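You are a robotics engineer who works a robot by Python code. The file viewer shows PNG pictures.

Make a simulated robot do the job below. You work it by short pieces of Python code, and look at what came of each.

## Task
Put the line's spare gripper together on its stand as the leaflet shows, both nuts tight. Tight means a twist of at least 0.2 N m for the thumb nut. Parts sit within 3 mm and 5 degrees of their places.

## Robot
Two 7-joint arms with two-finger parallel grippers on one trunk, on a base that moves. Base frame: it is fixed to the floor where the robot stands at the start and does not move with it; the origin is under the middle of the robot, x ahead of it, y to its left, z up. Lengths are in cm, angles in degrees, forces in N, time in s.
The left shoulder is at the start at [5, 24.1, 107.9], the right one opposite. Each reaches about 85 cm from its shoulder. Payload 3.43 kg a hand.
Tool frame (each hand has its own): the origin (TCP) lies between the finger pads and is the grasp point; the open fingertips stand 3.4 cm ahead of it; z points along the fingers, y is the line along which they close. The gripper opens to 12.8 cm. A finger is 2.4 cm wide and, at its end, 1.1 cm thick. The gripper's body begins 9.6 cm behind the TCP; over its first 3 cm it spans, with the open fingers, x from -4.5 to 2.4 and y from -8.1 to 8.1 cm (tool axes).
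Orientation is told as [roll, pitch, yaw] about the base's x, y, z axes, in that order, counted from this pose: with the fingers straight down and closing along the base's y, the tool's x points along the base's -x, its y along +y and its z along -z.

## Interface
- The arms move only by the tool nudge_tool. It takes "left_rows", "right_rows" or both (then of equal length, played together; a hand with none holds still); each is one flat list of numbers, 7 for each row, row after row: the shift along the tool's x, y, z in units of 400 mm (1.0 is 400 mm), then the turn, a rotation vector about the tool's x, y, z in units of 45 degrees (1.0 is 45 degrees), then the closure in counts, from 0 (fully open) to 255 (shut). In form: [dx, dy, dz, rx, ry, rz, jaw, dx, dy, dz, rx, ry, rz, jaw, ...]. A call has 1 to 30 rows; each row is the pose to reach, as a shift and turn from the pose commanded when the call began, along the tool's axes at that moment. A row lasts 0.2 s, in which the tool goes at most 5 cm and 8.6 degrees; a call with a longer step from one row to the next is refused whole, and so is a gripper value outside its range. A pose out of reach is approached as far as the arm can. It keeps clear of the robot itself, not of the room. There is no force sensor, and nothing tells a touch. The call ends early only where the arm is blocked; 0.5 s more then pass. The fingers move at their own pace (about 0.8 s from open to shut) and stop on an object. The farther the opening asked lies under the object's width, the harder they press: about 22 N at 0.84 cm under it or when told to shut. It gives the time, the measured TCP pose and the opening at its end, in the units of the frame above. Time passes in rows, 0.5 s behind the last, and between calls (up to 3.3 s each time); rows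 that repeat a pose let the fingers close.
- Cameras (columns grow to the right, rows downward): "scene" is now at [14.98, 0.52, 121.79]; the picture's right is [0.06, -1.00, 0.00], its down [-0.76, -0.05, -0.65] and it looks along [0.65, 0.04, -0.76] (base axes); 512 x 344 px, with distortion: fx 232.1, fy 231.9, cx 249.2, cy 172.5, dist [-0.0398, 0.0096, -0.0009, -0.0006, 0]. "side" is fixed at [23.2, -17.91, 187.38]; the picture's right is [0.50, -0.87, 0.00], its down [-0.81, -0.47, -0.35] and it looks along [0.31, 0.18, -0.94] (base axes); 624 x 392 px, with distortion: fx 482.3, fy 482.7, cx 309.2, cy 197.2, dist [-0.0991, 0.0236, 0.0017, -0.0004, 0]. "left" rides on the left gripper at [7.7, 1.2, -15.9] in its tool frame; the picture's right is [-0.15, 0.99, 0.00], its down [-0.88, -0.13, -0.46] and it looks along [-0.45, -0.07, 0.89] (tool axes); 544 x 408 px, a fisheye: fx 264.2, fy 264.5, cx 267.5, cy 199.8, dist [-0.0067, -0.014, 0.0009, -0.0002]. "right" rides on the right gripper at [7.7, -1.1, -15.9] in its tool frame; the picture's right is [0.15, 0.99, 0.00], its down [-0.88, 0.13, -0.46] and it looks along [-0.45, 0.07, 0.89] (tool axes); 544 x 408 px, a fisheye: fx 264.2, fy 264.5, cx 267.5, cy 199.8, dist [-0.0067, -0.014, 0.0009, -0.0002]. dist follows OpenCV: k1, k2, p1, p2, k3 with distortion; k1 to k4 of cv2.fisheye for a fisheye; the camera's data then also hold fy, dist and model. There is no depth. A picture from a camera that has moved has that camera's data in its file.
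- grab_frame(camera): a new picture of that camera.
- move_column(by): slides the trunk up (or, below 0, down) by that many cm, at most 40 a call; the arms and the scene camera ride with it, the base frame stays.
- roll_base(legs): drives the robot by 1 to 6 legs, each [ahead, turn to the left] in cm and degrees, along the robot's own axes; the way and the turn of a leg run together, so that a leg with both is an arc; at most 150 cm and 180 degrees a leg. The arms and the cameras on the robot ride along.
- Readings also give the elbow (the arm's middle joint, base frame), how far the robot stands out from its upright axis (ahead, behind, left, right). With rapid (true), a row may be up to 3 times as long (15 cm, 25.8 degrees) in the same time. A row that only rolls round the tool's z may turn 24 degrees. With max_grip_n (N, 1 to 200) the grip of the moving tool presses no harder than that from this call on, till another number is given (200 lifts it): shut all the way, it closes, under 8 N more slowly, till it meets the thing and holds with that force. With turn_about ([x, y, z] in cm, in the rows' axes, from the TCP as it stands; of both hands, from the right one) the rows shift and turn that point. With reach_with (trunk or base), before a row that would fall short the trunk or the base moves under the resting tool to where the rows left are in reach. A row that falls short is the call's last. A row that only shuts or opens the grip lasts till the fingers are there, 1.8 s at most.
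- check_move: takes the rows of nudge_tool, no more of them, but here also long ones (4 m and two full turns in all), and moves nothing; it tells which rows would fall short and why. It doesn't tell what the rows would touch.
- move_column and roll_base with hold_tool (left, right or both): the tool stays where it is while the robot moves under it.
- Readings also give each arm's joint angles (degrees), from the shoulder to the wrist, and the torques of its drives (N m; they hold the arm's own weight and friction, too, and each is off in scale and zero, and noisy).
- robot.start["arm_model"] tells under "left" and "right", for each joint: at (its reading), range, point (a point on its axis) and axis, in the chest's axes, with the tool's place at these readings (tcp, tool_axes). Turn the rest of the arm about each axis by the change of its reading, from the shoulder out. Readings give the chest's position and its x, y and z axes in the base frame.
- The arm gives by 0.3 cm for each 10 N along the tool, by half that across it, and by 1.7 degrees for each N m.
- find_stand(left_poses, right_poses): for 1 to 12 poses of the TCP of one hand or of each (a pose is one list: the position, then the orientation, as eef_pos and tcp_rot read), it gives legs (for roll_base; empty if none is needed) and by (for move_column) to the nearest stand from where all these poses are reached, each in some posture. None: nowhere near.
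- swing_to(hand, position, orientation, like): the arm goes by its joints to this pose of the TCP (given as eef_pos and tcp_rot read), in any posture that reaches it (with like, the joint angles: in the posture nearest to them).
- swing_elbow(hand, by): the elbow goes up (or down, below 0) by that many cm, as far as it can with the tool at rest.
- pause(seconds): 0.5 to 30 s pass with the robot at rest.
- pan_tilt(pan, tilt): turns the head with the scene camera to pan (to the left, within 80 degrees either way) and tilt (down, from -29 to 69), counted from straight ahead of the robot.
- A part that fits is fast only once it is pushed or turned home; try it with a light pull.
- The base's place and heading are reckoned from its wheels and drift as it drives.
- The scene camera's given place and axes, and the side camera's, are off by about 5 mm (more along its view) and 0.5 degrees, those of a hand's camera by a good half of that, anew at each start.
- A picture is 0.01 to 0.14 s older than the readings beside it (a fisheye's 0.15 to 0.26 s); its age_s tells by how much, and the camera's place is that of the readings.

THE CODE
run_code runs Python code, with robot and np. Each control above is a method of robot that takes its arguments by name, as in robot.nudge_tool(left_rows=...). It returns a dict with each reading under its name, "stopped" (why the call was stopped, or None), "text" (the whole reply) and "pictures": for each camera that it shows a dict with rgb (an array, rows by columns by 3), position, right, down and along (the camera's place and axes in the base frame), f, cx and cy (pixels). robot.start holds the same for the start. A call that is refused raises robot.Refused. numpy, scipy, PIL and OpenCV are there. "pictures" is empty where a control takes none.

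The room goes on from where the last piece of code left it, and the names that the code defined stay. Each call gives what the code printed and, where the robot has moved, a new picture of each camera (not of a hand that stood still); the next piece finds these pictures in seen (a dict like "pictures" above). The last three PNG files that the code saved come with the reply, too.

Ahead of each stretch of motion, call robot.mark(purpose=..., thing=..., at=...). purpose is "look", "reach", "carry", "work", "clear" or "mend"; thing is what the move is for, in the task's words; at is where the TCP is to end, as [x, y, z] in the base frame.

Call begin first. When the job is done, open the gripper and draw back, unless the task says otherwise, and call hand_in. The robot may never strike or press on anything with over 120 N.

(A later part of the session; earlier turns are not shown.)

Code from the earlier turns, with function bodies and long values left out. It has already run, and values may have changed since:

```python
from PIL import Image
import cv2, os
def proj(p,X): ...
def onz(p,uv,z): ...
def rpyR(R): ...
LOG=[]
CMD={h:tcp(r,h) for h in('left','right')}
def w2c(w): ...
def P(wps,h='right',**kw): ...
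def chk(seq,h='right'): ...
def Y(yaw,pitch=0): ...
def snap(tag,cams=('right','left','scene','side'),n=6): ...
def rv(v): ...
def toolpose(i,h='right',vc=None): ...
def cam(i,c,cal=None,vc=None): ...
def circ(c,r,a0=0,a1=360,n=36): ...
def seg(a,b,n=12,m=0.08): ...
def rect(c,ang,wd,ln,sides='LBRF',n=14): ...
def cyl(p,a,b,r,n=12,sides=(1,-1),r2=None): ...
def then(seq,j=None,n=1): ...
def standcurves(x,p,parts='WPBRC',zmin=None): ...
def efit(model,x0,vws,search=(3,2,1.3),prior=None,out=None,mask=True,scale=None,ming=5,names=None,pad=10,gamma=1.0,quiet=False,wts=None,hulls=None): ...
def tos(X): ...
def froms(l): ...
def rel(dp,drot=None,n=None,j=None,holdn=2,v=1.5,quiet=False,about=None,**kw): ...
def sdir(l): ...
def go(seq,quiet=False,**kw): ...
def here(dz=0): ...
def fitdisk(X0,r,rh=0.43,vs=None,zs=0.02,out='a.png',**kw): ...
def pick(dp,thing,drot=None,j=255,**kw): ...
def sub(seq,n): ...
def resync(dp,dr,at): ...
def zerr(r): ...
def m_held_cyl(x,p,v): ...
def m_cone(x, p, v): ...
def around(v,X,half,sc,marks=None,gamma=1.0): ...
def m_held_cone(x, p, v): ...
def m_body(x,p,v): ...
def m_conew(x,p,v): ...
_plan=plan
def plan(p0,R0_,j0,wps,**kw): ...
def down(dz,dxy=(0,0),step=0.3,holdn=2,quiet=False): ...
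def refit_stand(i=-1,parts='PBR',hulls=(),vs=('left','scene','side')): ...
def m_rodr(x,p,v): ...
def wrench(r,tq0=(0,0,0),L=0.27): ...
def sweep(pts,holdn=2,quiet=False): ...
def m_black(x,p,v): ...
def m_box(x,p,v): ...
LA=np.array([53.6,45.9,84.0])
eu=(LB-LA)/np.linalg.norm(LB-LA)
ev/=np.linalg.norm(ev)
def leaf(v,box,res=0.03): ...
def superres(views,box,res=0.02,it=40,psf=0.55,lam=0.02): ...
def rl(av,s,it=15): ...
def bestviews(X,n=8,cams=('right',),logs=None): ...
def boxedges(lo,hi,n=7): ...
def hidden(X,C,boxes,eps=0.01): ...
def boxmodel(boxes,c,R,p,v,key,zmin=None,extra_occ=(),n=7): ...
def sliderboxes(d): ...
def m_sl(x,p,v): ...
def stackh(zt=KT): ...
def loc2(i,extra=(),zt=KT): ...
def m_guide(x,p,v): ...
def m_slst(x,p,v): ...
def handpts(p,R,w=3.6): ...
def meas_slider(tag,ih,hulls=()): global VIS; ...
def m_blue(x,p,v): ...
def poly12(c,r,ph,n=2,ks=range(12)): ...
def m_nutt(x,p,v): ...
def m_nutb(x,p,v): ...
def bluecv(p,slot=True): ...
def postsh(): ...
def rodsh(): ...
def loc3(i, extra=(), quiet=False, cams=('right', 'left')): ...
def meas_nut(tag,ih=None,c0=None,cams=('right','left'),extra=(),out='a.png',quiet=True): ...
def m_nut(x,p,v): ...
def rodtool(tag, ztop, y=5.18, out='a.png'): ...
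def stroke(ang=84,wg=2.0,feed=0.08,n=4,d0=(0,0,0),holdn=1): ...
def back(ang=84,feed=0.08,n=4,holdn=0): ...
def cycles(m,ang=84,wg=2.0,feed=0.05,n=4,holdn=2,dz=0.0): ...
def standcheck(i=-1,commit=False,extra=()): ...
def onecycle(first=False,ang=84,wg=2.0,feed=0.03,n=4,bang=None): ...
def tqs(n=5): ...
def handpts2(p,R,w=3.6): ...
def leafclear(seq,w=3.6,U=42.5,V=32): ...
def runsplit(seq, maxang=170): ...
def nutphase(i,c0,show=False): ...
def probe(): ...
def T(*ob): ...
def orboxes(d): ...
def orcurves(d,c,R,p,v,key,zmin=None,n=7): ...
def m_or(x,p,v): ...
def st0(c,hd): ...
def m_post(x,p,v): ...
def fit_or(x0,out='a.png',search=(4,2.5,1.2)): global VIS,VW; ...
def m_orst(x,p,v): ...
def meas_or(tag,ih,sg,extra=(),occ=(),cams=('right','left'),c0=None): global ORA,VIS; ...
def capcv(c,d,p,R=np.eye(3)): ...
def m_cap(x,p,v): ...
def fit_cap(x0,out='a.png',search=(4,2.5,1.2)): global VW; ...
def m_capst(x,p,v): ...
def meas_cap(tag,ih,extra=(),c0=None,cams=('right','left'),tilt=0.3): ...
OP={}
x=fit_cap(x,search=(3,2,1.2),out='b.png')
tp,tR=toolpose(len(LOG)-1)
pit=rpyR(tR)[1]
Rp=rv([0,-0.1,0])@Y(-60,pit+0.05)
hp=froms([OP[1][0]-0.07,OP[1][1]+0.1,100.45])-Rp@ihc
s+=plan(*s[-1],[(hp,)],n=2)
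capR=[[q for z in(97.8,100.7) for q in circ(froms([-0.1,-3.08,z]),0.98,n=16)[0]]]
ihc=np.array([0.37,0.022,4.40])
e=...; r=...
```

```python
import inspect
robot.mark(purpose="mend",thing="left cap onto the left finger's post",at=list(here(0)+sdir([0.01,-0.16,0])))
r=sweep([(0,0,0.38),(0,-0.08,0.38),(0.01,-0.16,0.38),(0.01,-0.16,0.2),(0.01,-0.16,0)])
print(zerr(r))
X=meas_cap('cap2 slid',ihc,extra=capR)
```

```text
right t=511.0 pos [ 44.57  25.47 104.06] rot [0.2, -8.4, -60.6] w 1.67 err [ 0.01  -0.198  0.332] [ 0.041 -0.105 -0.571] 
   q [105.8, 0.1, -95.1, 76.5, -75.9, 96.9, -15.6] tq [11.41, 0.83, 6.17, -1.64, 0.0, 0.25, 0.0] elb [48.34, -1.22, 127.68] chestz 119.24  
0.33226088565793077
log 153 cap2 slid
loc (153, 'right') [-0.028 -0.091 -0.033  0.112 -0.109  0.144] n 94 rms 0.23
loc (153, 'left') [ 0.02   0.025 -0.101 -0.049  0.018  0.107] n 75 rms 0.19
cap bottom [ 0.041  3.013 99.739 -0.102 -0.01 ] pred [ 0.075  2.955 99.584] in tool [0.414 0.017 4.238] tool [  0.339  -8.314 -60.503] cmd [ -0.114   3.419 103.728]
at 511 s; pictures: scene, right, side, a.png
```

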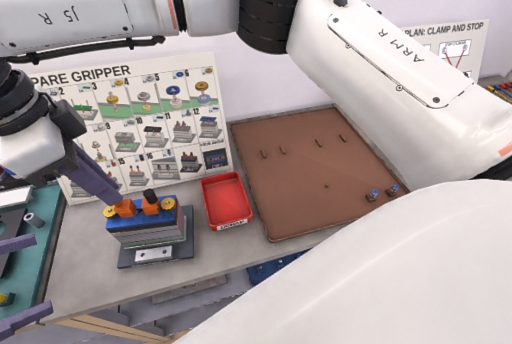

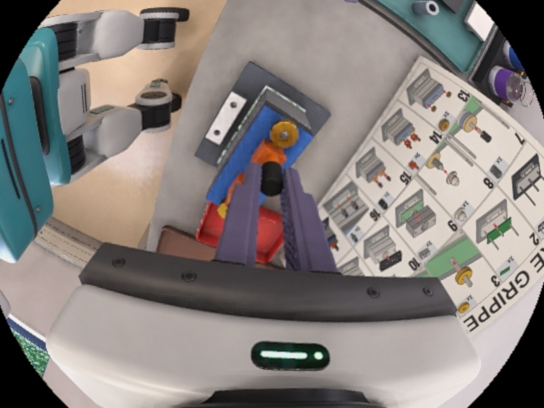

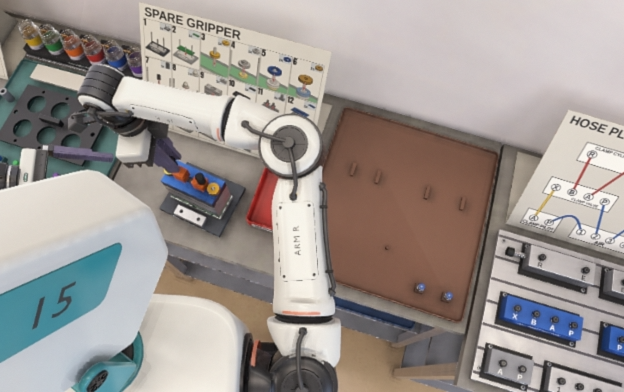

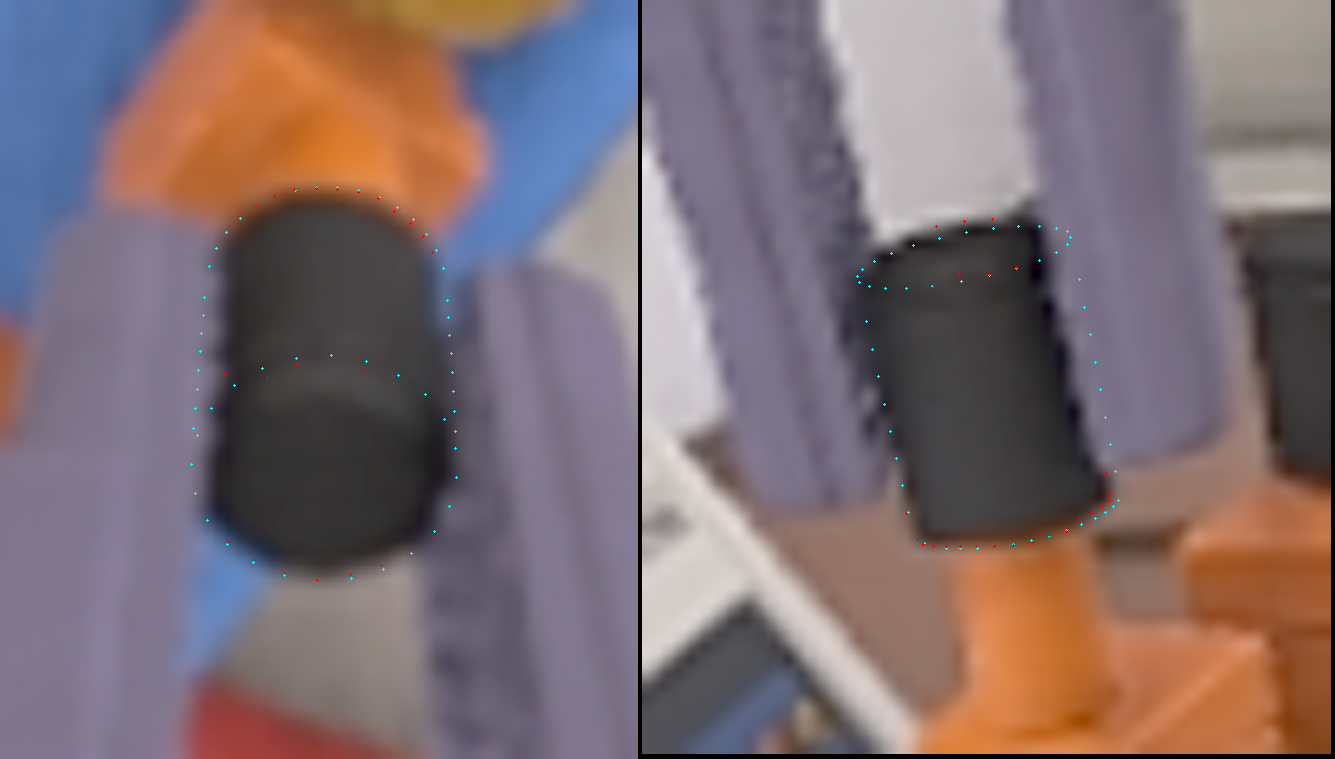

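```python
robot.mark(purpose="work",thing="press the left cap home",at=list(here(-1.8)))
p,R=CMD['right']
pts=[(0.02,0.05,-0.35),(0.02,0.06,-0.7),(0.02,0.06,-1.05),(0.02,0.06,-1.4),(0.02,0.06,-1.75),(0.02,0.06,-2.1)]
r=sweep(pts)
print(zerr(r))
X=meas_cap('cap2 down',np.array([0.414,0.017,4.24]),extra=capR)
```

```text
right t=512.7 pos [ 44.61  25.68 102.41] rot [0.5, -8.4, -60.8] w 1.67 err [ 0.035 -0.049  0.782] [ 0.187 -0.363 -0.727] 
   q [104.2, 0.0, -96.3, 77.1, -77.4, 95.2, -15.1] tq [8.44, 0.62, 3.43, -1.08, 0.02, -0.11, 0.03] elb [48.23, -0.78, 126.47] chestz 119.27  
0.7822608856579194
log 154 cap2 down
loc (154, 'right') [-0.022 -0.066  0.001  0.135 -0.131  0.056] n 94 rms 0.17
loc (154, 'left') [ 0.01   0.034 -0.057 -0.031  0.02   0.064] n 75 rms 0.19
cap bottom [ 0.155  3.149 98.013 -0.075  0.039] pred [ 0.151  3.165 98.038] in tool [0.401 0.014 4.267] tool [  0.651  -8.348 -60.637] cmd [ -0.094   3.479 101.628]
at 513 s; pictures: scene, right, side, a.png
```

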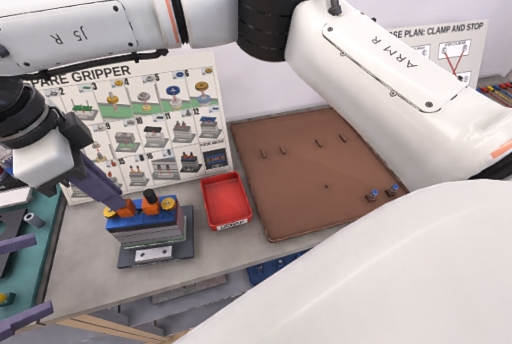

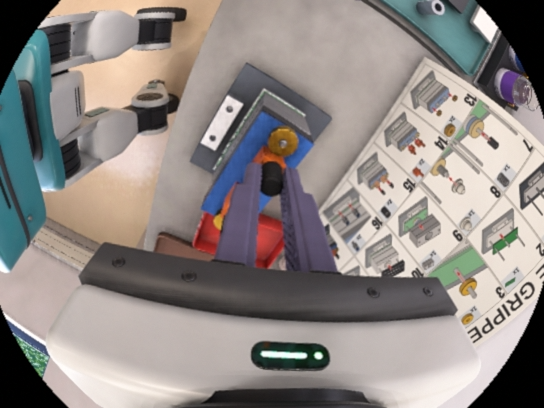

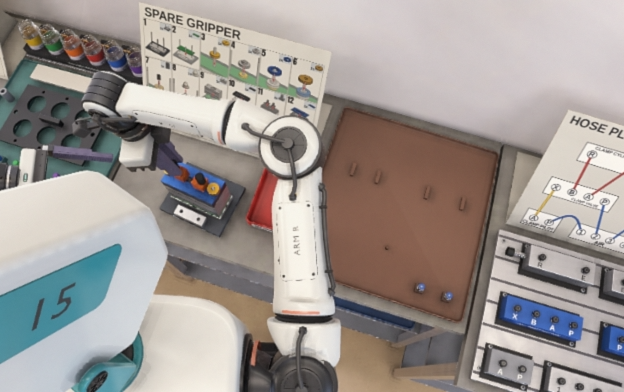

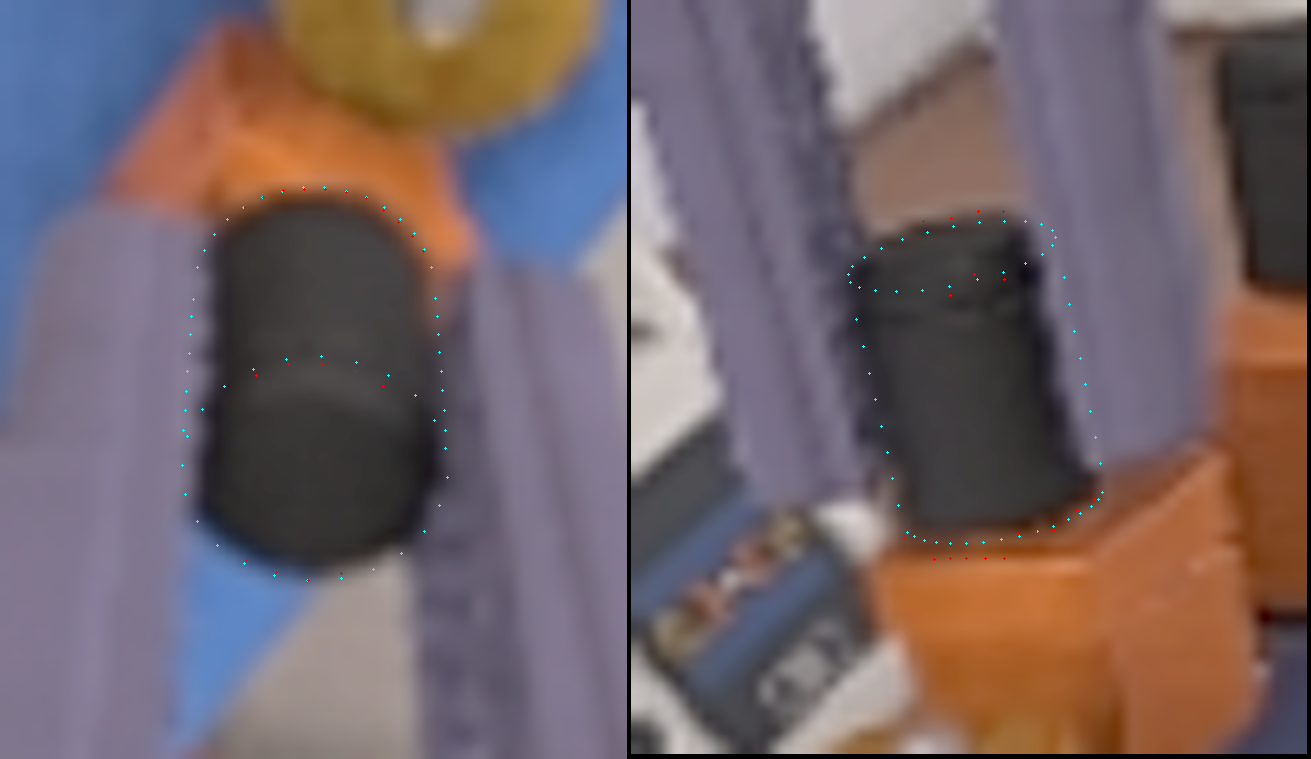

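```python
r=sweep([(0,0,-0.3),(0,0,-0.6)])
print(zerr(r))
X=meas_cap('cap2 pressed',np.array([0.405,0.017,4.25]),extra=capR)
```

```text
right t=513.6 pos [ 44.57  25.72 102.38] rot [0.5, -8.3, -60.8] w 1.67 err [-0.005 -0.009  1.352] [ 0.274 -0.314 -0.727] 
   q [104.0, -0.1, -96.3, 76.8, -77.5, 95.2, -15.2] tq [4.41, -0.25, 0.19, -0.17, 0.08, -1.17, 0.03] elb [48.25, -0.84, 126.54] chestz 119.22  
1.3522608856579126
log 155 cap2 pressed
loc (155, 'right') [-0.009 -0.063  0.009  0.118 -0.098  0.081] n 94 rms 0.22
loc (155, 'left') [-0.049  0.149 -0.046 -0.005  0.006  0.005] n 73 rms 0.18
cap bottom [ 0.138  3.182 98.009 -0.158  0.034] pred [ 0.124  3.207 98.011] in tool [0.377 0.02  4.256] tool [  0.632  -8.277 -60.646] cmd [ -0.094   3.479 101.028]
at 514 s; pictures: scene, side, a.png
```

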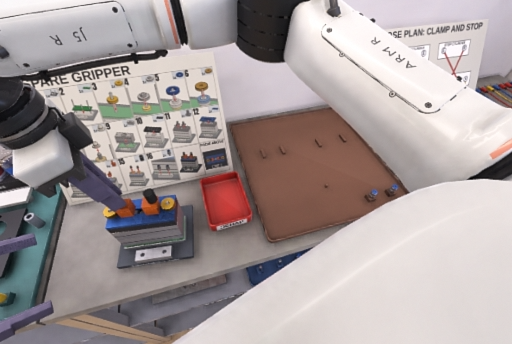

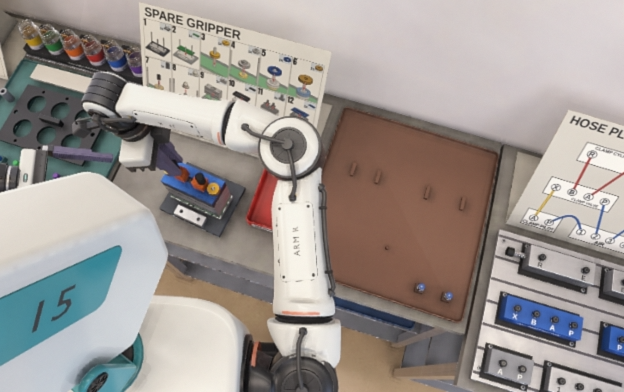

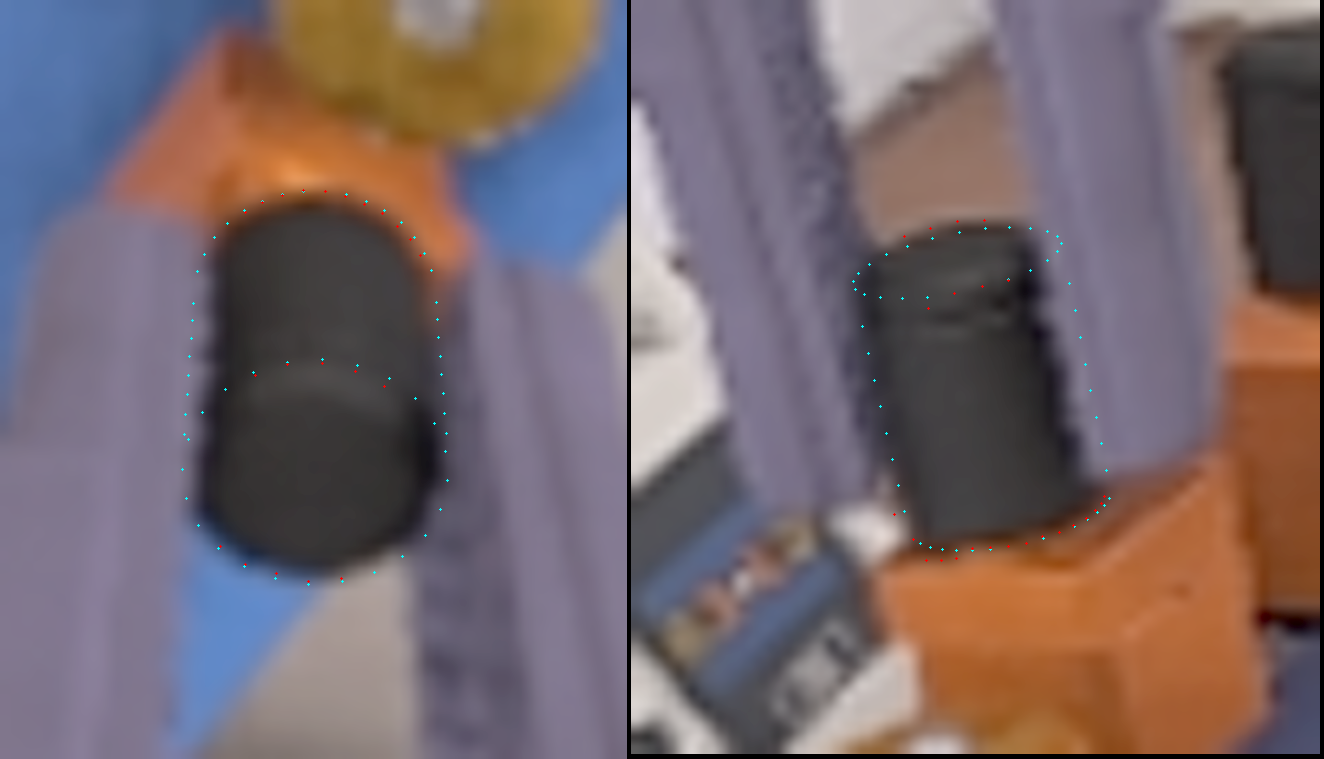

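```python
F1=np.array([50.7,-29.4,86.5]);F2=np.array([51.9,-35.3,86.5])
print(bestviews(F1,12));print(bestviews(F2,12))
ims=[]
for d,i,c in bestviews((F1+F2)/2,6):
    ims.append(around((i,c),(F1+F2)/2,45,5,gamma=0.8))
print([im.shape for im in ims])
def grid(ims,ncol,name):
    h=max(i.shape[0] for i in ims);w=max(i.shape[1] for i in ims);nr=(len(ims)+ncol-1)//ncol
    G=np.zeros((nr*h,ncol*w,3),np.uint8)
    for k,im in enumerate(ims):
        G[(k//ncol)*h:(k//ncol)*h+im.shape[0],(k%ncol)*w:(k%ncol)*w+im.shape[1]]=im
    Image.fromarray(G).save(name)
grid(ims,3,'a.png')
```

```text
[(19.2, 59, 'right'), (20.9, 58, 'right'), (24.4, 143, 'right'), (25.5, 25, 'right'), (25.8, 142, 'right'), (26.9, 24, 'right'), (29.3, 5, 'right'), (36.3, 35, 'right'), (38.8, 46, 'right'), (40.9, 45, 'right'), (56.6, 1, 'right')]
[(21.3, 59, 'right'), (22.9, 58, 'right'), (26.5, 25, 'right'), (27.9, 24, 'right'), (27.9, 143, 'right'), (29.2, 142, 'right'), (40.3, 46, 'right'), (42.4, 45, 'right'), (59.2, 1, 'right')]
[(450, 450, 3), (450, 450, 3), (450, 450, 3), (450, 450, 3), (450, 450, 3), (450, 450, 3)]
at 514 s; pictures: a.png
```

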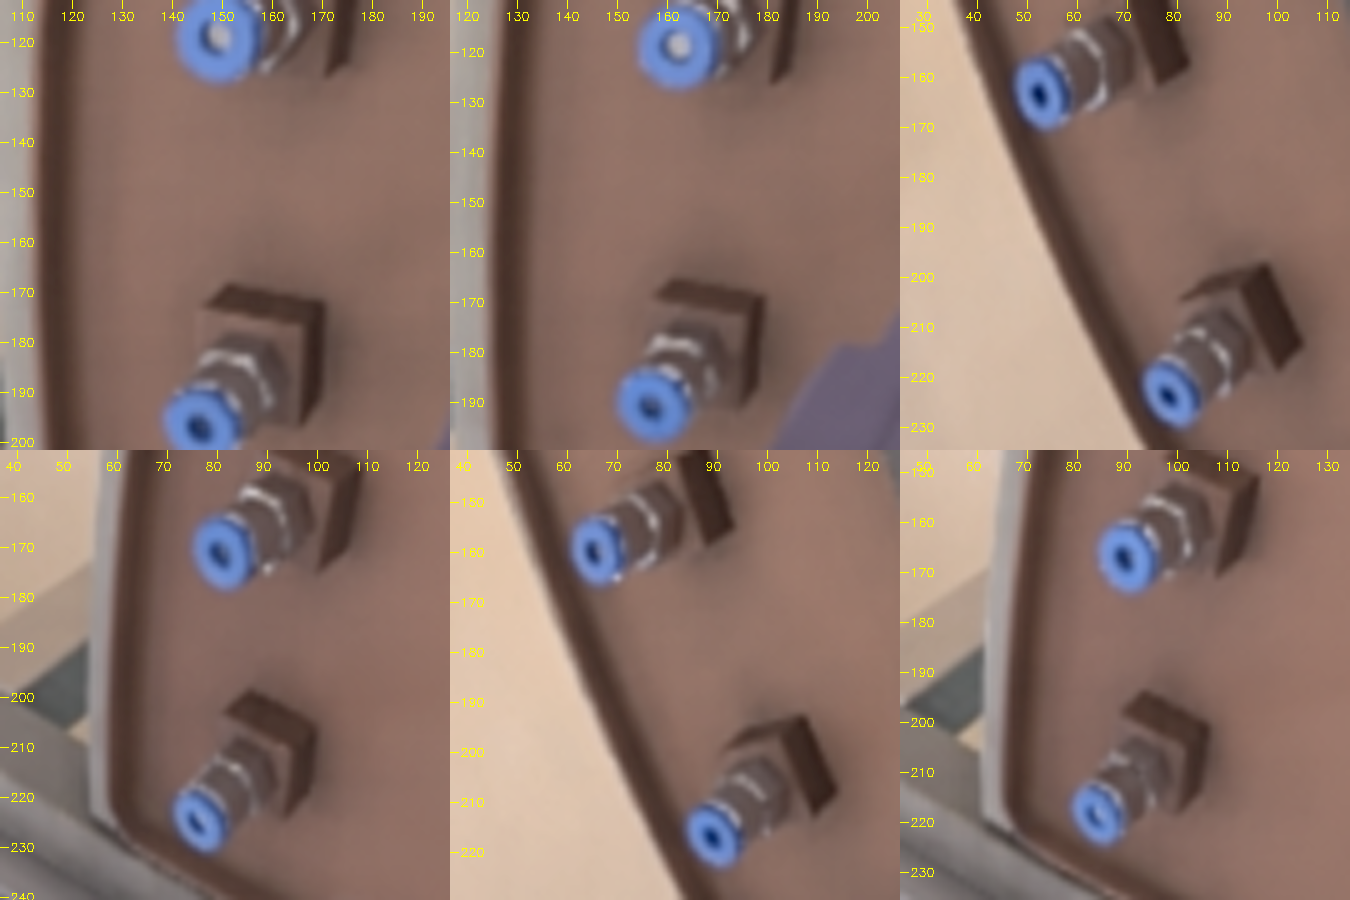

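```python
A2=T((59,(145.7,196.8)),(58,(156.8,191.3)),(143,(78.2,223.7)),(25,(76,224.8)),(142,(88.7,227.7)),(24,(84,218.7)))
A1=T((59,(149.2,118.6)),(58,(162.2,118.9)),(143,(52.3,163.3)),(25,(81,171)),(142,(66,159.8)),(24,(89.8,167)))
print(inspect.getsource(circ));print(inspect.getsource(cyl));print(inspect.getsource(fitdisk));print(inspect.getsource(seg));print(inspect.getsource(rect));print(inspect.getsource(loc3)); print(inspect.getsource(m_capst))
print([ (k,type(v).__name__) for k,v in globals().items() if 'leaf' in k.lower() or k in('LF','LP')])
```

```text
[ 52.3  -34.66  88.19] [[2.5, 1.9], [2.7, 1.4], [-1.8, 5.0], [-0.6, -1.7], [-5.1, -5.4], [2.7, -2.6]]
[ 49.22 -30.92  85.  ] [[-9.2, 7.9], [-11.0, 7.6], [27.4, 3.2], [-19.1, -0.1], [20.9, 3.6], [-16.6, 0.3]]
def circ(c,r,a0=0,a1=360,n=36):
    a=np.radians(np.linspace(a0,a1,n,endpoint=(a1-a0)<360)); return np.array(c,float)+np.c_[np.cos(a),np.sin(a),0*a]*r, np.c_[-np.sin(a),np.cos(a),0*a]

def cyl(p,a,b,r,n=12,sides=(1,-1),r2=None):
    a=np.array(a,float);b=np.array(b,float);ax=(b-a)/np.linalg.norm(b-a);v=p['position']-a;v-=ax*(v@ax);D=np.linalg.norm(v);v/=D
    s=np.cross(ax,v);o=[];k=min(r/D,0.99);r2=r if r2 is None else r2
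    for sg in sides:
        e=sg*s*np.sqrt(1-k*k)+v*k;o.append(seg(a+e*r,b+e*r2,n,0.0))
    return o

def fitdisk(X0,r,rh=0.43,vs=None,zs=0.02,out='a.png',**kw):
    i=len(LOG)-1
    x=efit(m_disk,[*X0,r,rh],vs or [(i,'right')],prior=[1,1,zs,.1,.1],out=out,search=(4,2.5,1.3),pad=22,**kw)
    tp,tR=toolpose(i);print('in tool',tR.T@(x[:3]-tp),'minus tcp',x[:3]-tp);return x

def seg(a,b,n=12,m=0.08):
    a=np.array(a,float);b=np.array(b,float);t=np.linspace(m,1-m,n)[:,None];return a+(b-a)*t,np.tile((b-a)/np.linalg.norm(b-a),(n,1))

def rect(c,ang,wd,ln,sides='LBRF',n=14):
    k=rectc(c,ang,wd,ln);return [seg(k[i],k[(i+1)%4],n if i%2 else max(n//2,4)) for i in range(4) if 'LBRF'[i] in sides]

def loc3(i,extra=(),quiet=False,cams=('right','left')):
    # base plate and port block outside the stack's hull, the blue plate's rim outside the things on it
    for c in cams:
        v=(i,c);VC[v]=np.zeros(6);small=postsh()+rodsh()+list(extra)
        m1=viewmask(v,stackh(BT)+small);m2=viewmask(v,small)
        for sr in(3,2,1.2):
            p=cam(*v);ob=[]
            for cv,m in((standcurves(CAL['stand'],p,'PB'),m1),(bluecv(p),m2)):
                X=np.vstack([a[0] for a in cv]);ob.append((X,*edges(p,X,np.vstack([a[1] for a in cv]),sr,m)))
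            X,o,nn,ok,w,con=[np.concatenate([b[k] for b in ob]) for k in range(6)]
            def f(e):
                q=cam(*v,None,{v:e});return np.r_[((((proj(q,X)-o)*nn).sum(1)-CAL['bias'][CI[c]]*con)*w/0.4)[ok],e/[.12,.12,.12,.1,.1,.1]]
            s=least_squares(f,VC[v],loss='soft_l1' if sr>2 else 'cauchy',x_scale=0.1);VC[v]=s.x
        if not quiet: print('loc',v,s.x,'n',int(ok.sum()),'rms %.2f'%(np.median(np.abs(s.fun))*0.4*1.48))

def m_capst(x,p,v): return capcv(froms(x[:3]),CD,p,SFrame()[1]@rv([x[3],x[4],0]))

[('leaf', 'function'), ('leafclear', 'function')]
at 514 s; pictures: none, as the robot has not moved
```

```python
ims=[]
for i in [59,58,143,25,142,24]:
    p=cam(i,'right');print(i,p['position'].round(1),proj(p,[50.7,-29.4,87]).round(1),proj(p,[51.9,-35.3,87]).round(1))
    im=p['rgb'].astype(float)
    m=((im[...,2]-im[...,0])>60).astype(np.uint8)
    n,lab,st,ce=cv2.connectedComponentsWithStats(m)
    for k in range(1,n):
        if 40<st[k,4]<400:
            ys,xs=np.where(lab==k)
            print('   ',st[k],ce[k].round(1),onz(p,ce[k],87.2).round(2))
```

```text
59 [ 57.  -23.9 103.8] [150.5 119. ] [148.1 196.6]
    [142 111  16  17 192] [149.5 118.6] [ 50.69 -29.33  87.2 ]
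    [139 190  14  14 144] [145.9 196.6] [ 51.78 -35.24  87.2 ]
58 [ 56.7 -23.8 105.7] [162.7 119.4] [158.6 191.3]
    [155 111  15  16 162] [162.3 118.8] [ 50.72 -29.3   87.2 ]
    [151 185  13  13 133] [157.1 190.7] [ 51.81 -35.17  87.2 ]
143 [ 59.4 -15.2 104.3] [ 82.8 170.2] [ 78.6 224.1]
    [ 76 165  11  13 111] [ 81.3 171. ] [ 50.67 -29.4   87.2 ]
    [ 72 220  10  11  72] [ 76.6 224.6] [ 51.77 -35.32  87.2 ]
25 [ 69.  -24.5 103.6] [ 55.2 162.4] [ 81.3 222.2]
    [ 49 157   9  13  93] [ 52.9 163.2] [ 50.58 -29.39  87.2 ]
    [ 74 218  10  12  84] [ 78.8 223.3] [ 51.7 -35.3  87.2]
142 [ 59.4 -14.8 105.9] [ 90.8 166.6] [ 85.4 218.2]
    [ 85 161  11  13 104] [ 90.1 167.1] [ 50.74 -29.34  87.2 ]
    [ 80 214   9  10  68] [ 84.1 218.5] [ 51.85 -35.25  87.2 ]
24 [ 69.  -24.2 105.5] [ 68.  158.8] [ 91.9 215.6]
    [ 62 154   9  12  84] [ 66.1 159.6] [ 50.6  -29.39  87.2 ]
    [ 85 212  10  11  77] [ 89.1 216.6] [ 51.66 -35.3   87.2 ]
at 514 s; pictures: none, as the robot has not moved
```

```python
A1=T((59,(149.5,118.6)),(58,(162.3,118.8)),(143,(81.3,171)),(25,(52.6,163.2)),(142,(90.0,167.1)),(24,(66,159.7)))
A2=T((59,(145.8,196.7)),(58,(157,191)),(143,(76.2,224.8)),(25,(78.4,223.6)),(142,(84,218.6)),(24,(88.8,217.2)))
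VF=[(i,'right') for i in(59,58,143,142,25,24)]
ims=[around(v,A1-[0,0,1],22,10,gamma=0.7) for v in VF]
grid(ims,3,'a.png')
ims=[around(v,A2-[0,0,1],22,10,gamma=0.7) for v in VF]
grid(ims,3,'b.png')
```

```text
[ 50.75 -29.3   87.33] [[0.0, 0.2], [-0.4, 0.4], [0.0, 0.1], [0.3, -0.5], [-0.6, 0.3], [0.0, -0.7]]
[ 51.84 -35.17  87.37] [[0.0, 0.4], [-0.3, 0.6], [0.2, 0.1], [-0.0, -0.5], [-0.7, 0.2], [0.4, -0.9]]
at 514 s; pictures: a.png, b.png
```

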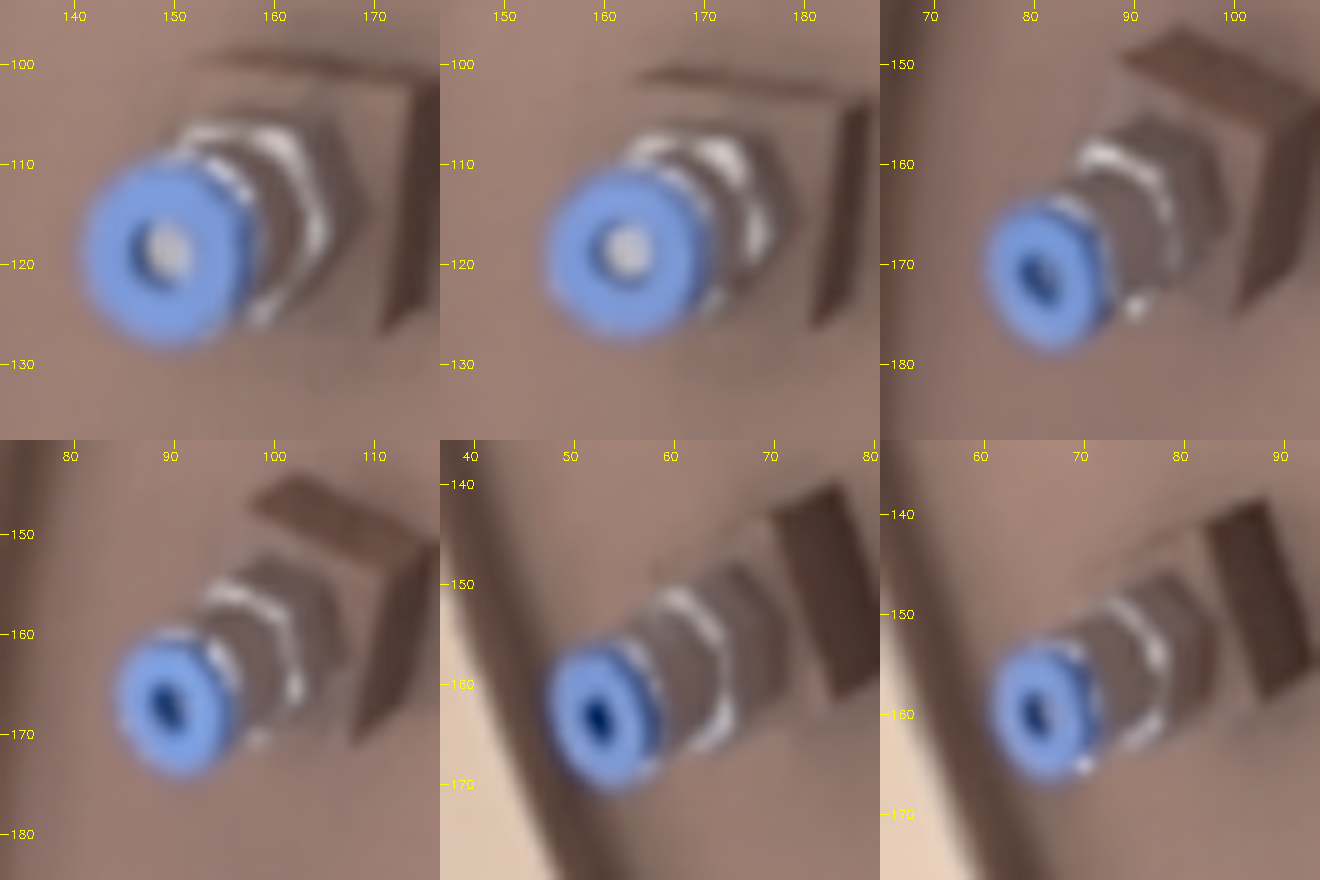

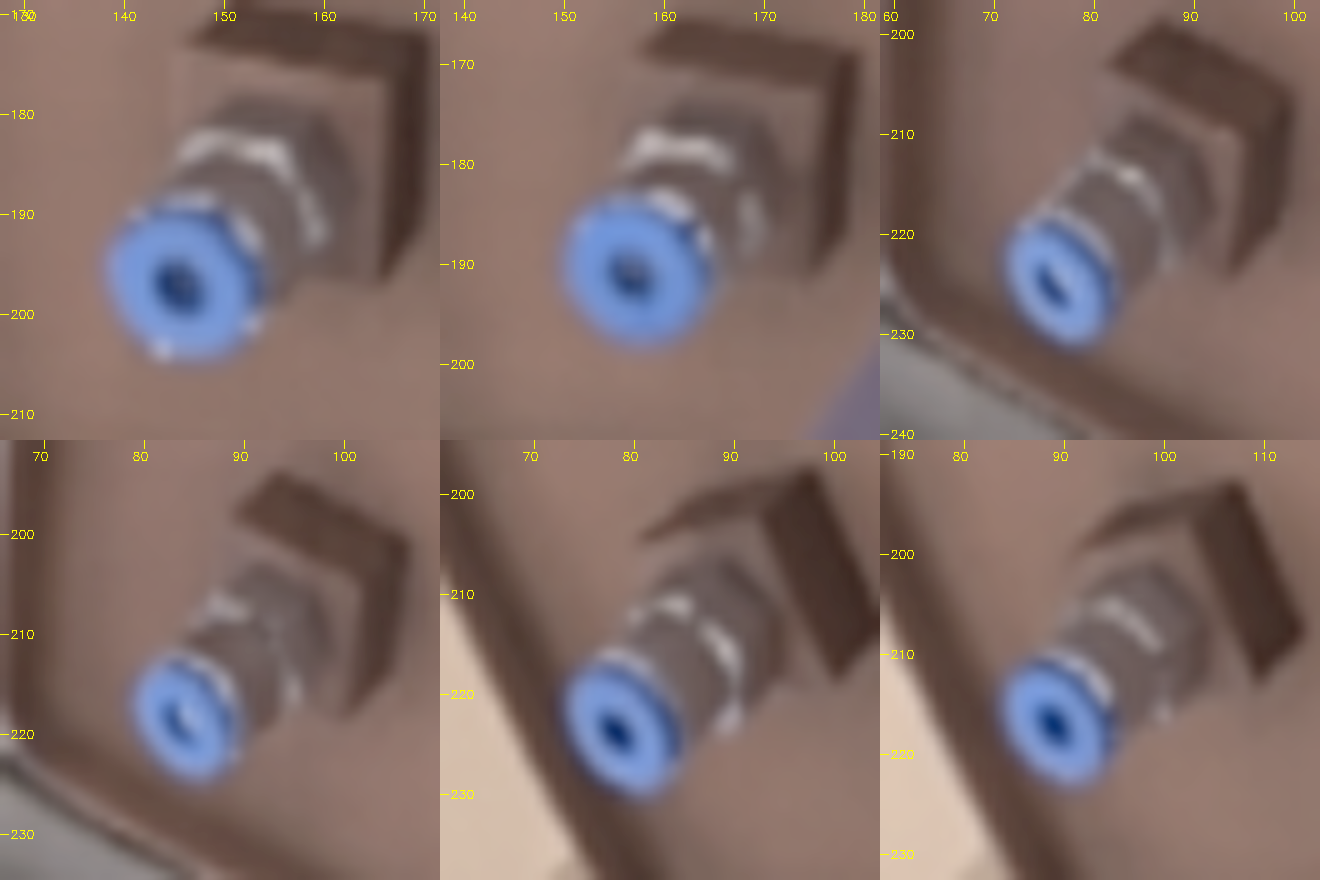

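```python
def m_bd(x,p,v):
    # blue top: rim on the side away from the camera, hole
    c=np.array(x[:3]);d=p['position']-c;a=np.degrees(np.arctan2(d[1],d[0]))
    return [circ(c,x[3],a+85,a+275,14),circ(c,x[4],0,360,10)]
xs=[]
for A in(A1,A2):
    x=efit(m_bd,[*A,0.6,0.22],VF,prior=[1,1,1,.1,.1],out='a.png',search=(2,1.5,1.2),ming=2.5,pad=14,gamma=0.8);xs.append(x)
# holder corners
print('holder 1 near corner top / bottom')
T((59,(173.3,102.6)),(58,(183.5,104.2)),(143,(103.2,157.6)),(142,(111,154.3)),(25,(69.5,143.4)),(24,(82.3,141.8)))
print('holder 2')
T((59,(166.3,176.6)),(58,(175.8,172.8)),(143,(94.8,210.7)),(142,(101.9,204.9)),(25,(92.5,202)),(24,(102.3,195.3)))
T((59,(170.2,172.2)),(58,(179.3,169)),(143,(100,206)),(142,(106.5,200.7)),(25,(98,197.3)),(24,(107.3,192.4)))
T((59,(165.8,197)),(58,(174.5,191.4)),(143,(93.5,224.6)),(142,(100,218.3)),(25,(100,219)),(24,(109.3,212.8)))
T((59,(145.8,172.8)),(58,(156.8,169.3)),(143,(81.2,203.3)),(142,(88.5,198.5)),(25,(80.2,205)),(24,(91,200)))
print(LA,eu,ev)
```

```text
[ 50.723 -29.327  87.429   0.58    0.227] +- [0.009 0.008 0.015 0.006 0.006] rms px 0.27 n 149
 [ 51.821 -35.198  87.419   0.581   0.213] +- [0.01  0.014 0.016 0.007 0.007] rms px 0.29 n 148
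holder 1 near corner top / bottom
[ 51.45 -28.26  85.22] [[0.0, 0.6], [-0.4, 1.1], [0.3, -0.3], [-0.7, 0.3], [0.3, -0.6], [-0.3, -1.0]]
holder 2
[ 52.57 -34.04  85.25] [[0.4, 0.1], [-0.1, 0.3], [0.5, -0.4], [-0.5, 0.1], [-0.3, -0.8], [0.1, 0.7]]
[ 52.57 -34.11  84.21] [[0.5, 0.3], [-0.3, 0.5], [0.2, -0.3], [-0.6, 0.1], [-0.2, -0.4], [0.2, -0.3]]
[ 52.91 -35.88  85.25] [[-0.1, 0.0], [-0.2, 0.9], [0.2, -0.2], [-0.4, 0.4], [0.0, -0.7], [0.1, -0.5]]
[ 50.78 -34.45  85.22] [[0.6, 0.5], [-0.3, 0.8], [0.2, -0.2], [-0.5, -0.2], [0.2, -0.2], [-0.4, -0.5]]
[53.6 45.9 84. ] [ 0.217 -0.976  0.   ] [0.48  0.107 0.871]
at 514 s; pictures: a.png
```

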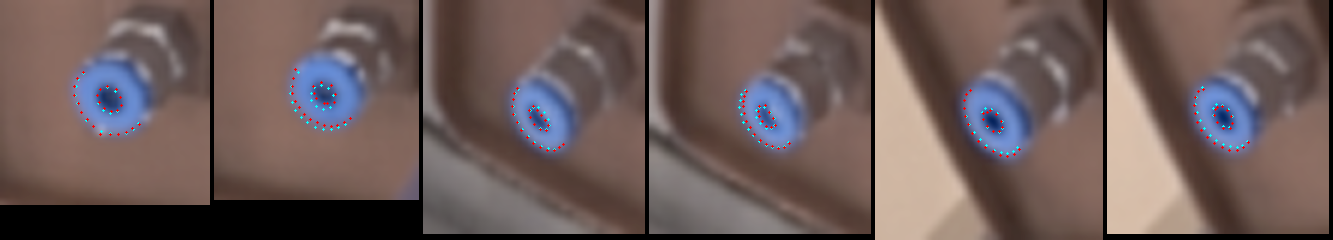

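```python
FT=[xs[0][:3].copy(),xs[1][:3].copy()]
def rectify(v,c,z,half=1.6,res=0.008,gamma=0.8):
    p=cam(*v);a=np.arange(-half,half,res);U,V=np.meshgrid(a,a)
    X=np.c_[c[0]-V.ravel(),c[1]-U.ravel(),np.full(U.size,z)]   # up = +x, right = -y
    uv=proj(p,X).astype(np.float32).reshape(*U.shape,2)
    im=cv2.remap(p['rgb'],uv[...,0],uv[...,1],cv2.INTER_CUBIC)
    im=(255*(im/255.)**gamma).astype(np.uint8).copy();n=len(a)//2
    for r_ in(0.6,0.7,0.8): cv2.circle(im,(n,n),int(r_/res),(0,255,255) if r_==0.7 else (0,120,120),1)
    cv2.drawMarker(im,(n,n),(0,255,255),cv2.MARKER_CROSS,10,1)
    return im
ims=[rectify(v,FT[k],z,half=1.4) for k in(0,1) for z,v in((85.88,VF[0]),(85.88,VF[1]),(85.88,VF[2]),(85.25,VF[0]))]
grid(ims,4,'a.png')
# leaflet step 16
best=[]
for (u,v_) in [(28,4)]:
    X=LA+u*eu+v_*ev;print(X,bestviews(X,10))
im=leaf((bestviews(X,1)[0][1],'right'),(0,40,0,12),0.03);Image.fromarray(im).save('b.png')
```

```text
[61.594 18.993 87.483] [(28.4, 10, 'right'), (29.7, 57, 'right'), (30.5, 121, 'right'), (30.6, 56, 'right'), (30.8, 120, 'right'), (31.9, 115, 'right'), (32.4, 55, 'right'), (32.6, 93, 'right'), (32.7, 4, 'right'), (32.8, 92, 'right')]
at 514 s; pictures: a.png, b.png
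```

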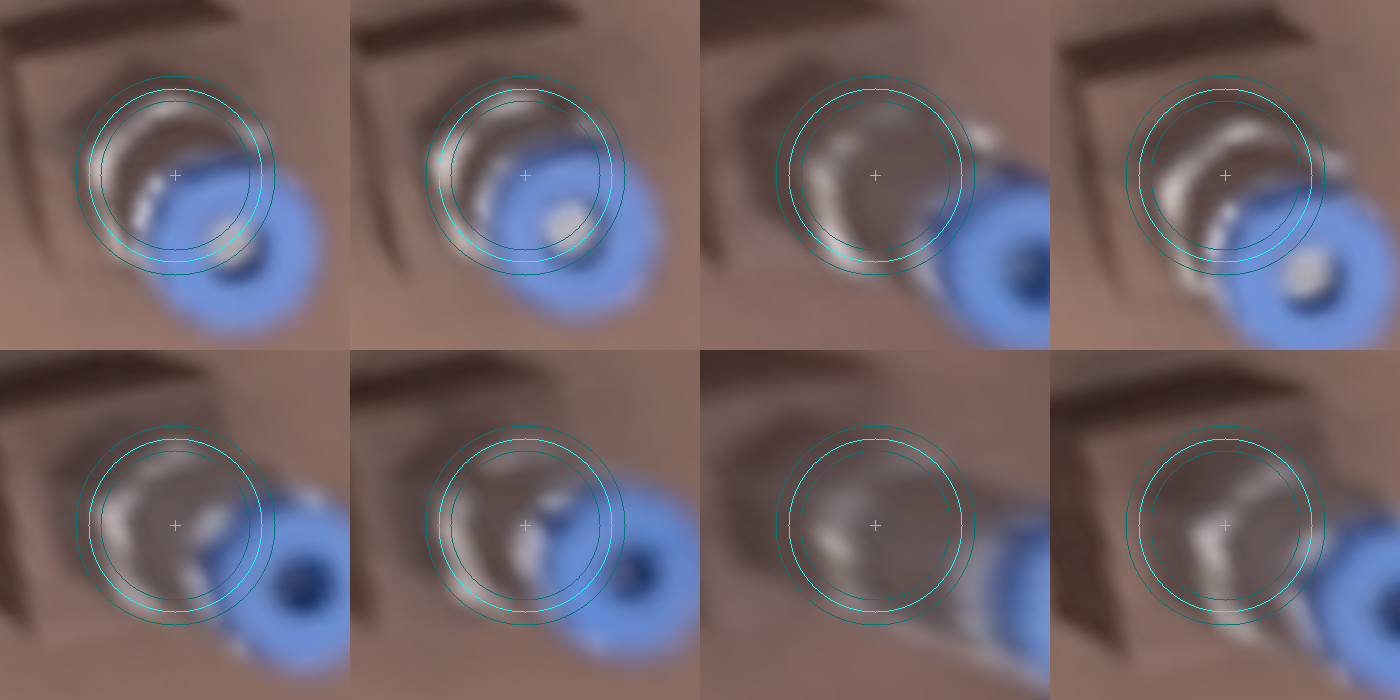

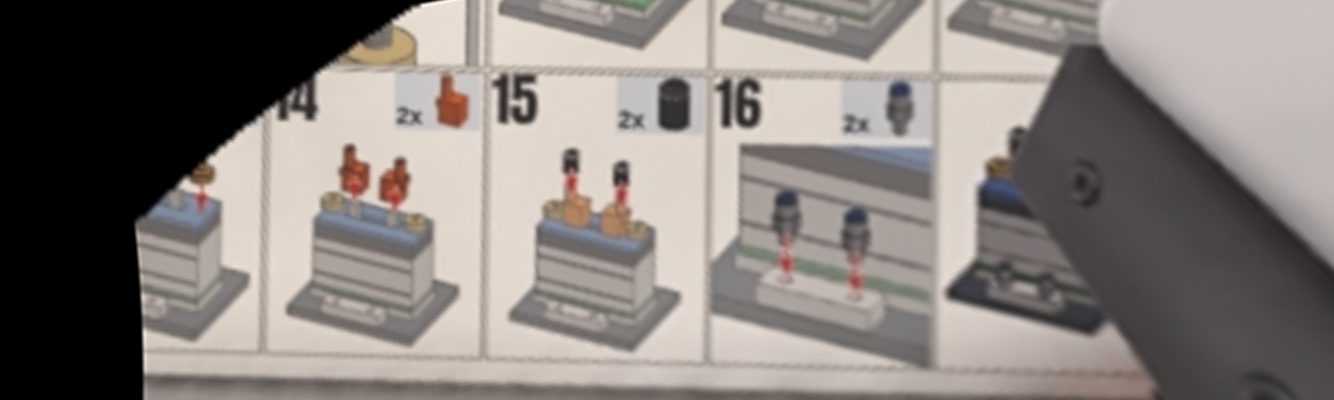

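```python
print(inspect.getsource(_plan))
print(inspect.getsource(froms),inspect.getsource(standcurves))
SA=4.82;TA=11.5;LEAN=-15
Rp=Y(TA,LEAN);Rs=Y(SA,LEAN)
gin=np.array([0,0,3.0])
def tcp_for(top,R): return np.array(top)-[0,0,0.8]-R@gin
HOLE={1:froms([-5.09,2.19,86.52]),-1:froms([-5.09,-2.19,86.52])}
for k in(0,1): print('pick',tcp_for(FT[k],Rp))
for s_ in(1,-1):
    t=tcp_for(HOLE[s_]+[0,0,2.2],Rs);hp=np.array([tos(q) for q in handpts2(t,Rs,2.8)])
    low=hp[hp[:,2]<101.5];print('place',t,'max stand x of points under 101.5:',low[:,0].max(), 'min x',hp[:,0].min())
    lp,lR=CMD['left'];L=handpts2(lp,lR,12.8);H=handpts2(t,Rs,2.8)
    print('dist to left hand',np.min(np.linalg.norm(L[:,None]-H[None],axis=2)))
p0,R0=CMD['right']
pk=tcp_for(FT[0],Rp)
s=plan(p0+[0,0,1],R0,w2c(3.2),[(p0+[0,0,5.5],),([48,8,106.5],),([49.5,-22,98],Rp),(pk+[0,0,3.5],),(pk,)],blend=2.5)
t=tcp_for(HOLE[1]+[0,0,2.2],Rs)
s2=plan(*s[-1],[(pk+[0,0,5],),([42,-5,97],),(t+[-0.5,-4,5],Rs),(t+[0,0,2],),(t,)],blend=2.5)
print(len(s),len(s2))
c=chk(sub(s,15)+sub(s2,15))
pk2=tcp_for(FT[1],Rp);t2=tcp_for(HOLE[-1]+[0,0,2.2],Rs)
s3=plan(*s2[-1],[(t+[0,0,5],),([42,-5,97],),(pk2+[0,0,5],Rp),(pk2,)],blend=2.5)
s4=plan(*s3[-1],[(pk2+[0,0,5],),([42,-5,97],),(t2+[0,0,4],Rs),(t2,)],blend=2.5)
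c=chk(sub(s,8)+sub(s2,7)+sub(s3,7)+sub(s4,8))
print({k:v for k,v in c.items() if k not in('text','pictures')})
```

```text
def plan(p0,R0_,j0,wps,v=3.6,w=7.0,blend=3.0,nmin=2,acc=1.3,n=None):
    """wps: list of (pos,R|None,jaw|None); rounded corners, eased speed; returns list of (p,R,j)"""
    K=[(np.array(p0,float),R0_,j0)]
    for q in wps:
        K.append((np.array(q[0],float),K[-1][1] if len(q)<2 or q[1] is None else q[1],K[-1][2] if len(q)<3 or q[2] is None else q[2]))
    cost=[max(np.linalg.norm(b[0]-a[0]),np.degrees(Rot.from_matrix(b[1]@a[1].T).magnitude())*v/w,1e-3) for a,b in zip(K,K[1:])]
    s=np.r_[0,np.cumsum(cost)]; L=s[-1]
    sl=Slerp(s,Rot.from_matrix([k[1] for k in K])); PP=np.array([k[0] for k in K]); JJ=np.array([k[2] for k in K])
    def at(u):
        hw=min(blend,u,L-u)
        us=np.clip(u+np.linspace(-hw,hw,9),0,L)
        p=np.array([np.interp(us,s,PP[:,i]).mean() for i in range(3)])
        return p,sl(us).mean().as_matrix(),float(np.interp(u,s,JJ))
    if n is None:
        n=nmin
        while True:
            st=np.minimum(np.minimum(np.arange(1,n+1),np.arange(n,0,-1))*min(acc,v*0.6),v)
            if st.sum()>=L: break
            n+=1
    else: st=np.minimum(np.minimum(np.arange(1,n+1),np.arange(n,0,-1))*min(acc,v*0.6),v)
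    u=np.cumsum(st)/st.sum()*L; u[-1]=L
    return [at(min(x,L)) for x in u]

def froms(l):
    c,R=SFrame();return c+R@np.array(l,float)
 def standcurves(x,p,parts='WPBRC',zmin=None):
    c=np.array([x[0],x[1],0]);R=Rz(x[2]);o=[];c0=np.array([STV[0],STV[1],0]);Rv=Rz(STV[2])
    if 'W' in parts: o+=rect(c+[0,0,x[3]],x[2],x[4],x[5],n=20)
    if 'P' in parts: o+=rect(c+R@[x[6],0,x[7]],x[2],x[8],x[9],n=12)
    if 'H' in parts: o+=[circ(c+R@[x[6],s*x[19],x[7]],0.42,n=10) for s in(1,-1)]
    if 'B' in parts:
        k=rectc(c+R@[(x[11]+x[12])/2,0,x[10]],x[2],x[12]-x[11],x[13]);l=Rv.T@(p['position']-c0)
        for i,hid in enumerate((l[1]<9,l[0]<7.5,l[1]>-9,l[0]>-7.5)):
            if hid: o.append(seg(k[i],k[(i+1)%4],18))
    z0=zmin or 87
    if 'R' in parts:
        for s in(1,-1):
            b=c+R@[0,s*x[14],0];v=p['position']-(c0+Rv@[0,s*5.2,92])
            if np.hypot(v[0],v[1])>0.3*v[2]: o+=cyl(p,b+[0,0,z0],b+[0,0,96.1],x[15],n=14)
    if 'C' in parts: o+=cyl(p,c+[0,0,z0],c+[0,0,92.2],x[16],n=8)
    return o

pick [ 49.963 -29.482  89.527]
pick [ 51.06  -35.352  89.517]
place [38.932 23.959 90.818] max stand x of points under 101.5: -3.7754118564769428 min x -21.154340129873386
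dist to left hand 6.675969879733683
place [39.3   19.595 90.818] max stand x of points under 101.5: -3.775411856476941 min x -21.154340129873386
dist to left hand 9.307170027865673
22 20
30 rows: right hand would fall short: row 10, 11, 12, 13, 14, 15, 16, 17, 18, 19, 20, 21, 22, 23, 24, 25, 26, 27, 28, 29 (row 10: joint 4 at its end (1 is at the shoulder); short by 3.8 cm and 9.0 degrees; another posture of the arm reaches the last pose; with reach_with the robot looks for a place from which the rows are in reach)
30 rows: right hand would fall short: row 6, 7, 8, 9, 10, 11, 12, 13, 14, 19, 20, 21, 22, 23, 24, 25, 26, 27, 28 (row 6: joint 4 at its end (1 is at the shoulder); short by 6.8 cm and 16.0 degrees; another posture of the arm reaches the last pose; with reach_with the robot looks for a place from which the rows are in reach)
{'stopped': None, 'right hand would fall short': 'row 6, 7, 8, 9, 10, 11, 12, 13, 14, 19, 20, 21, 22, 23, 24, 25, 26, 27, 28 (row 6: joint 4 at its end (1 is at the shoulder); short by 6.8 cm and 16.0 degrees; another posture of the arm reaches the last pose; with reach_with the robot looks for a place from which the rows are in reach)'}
at 514 s; pictures: scene, side
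```

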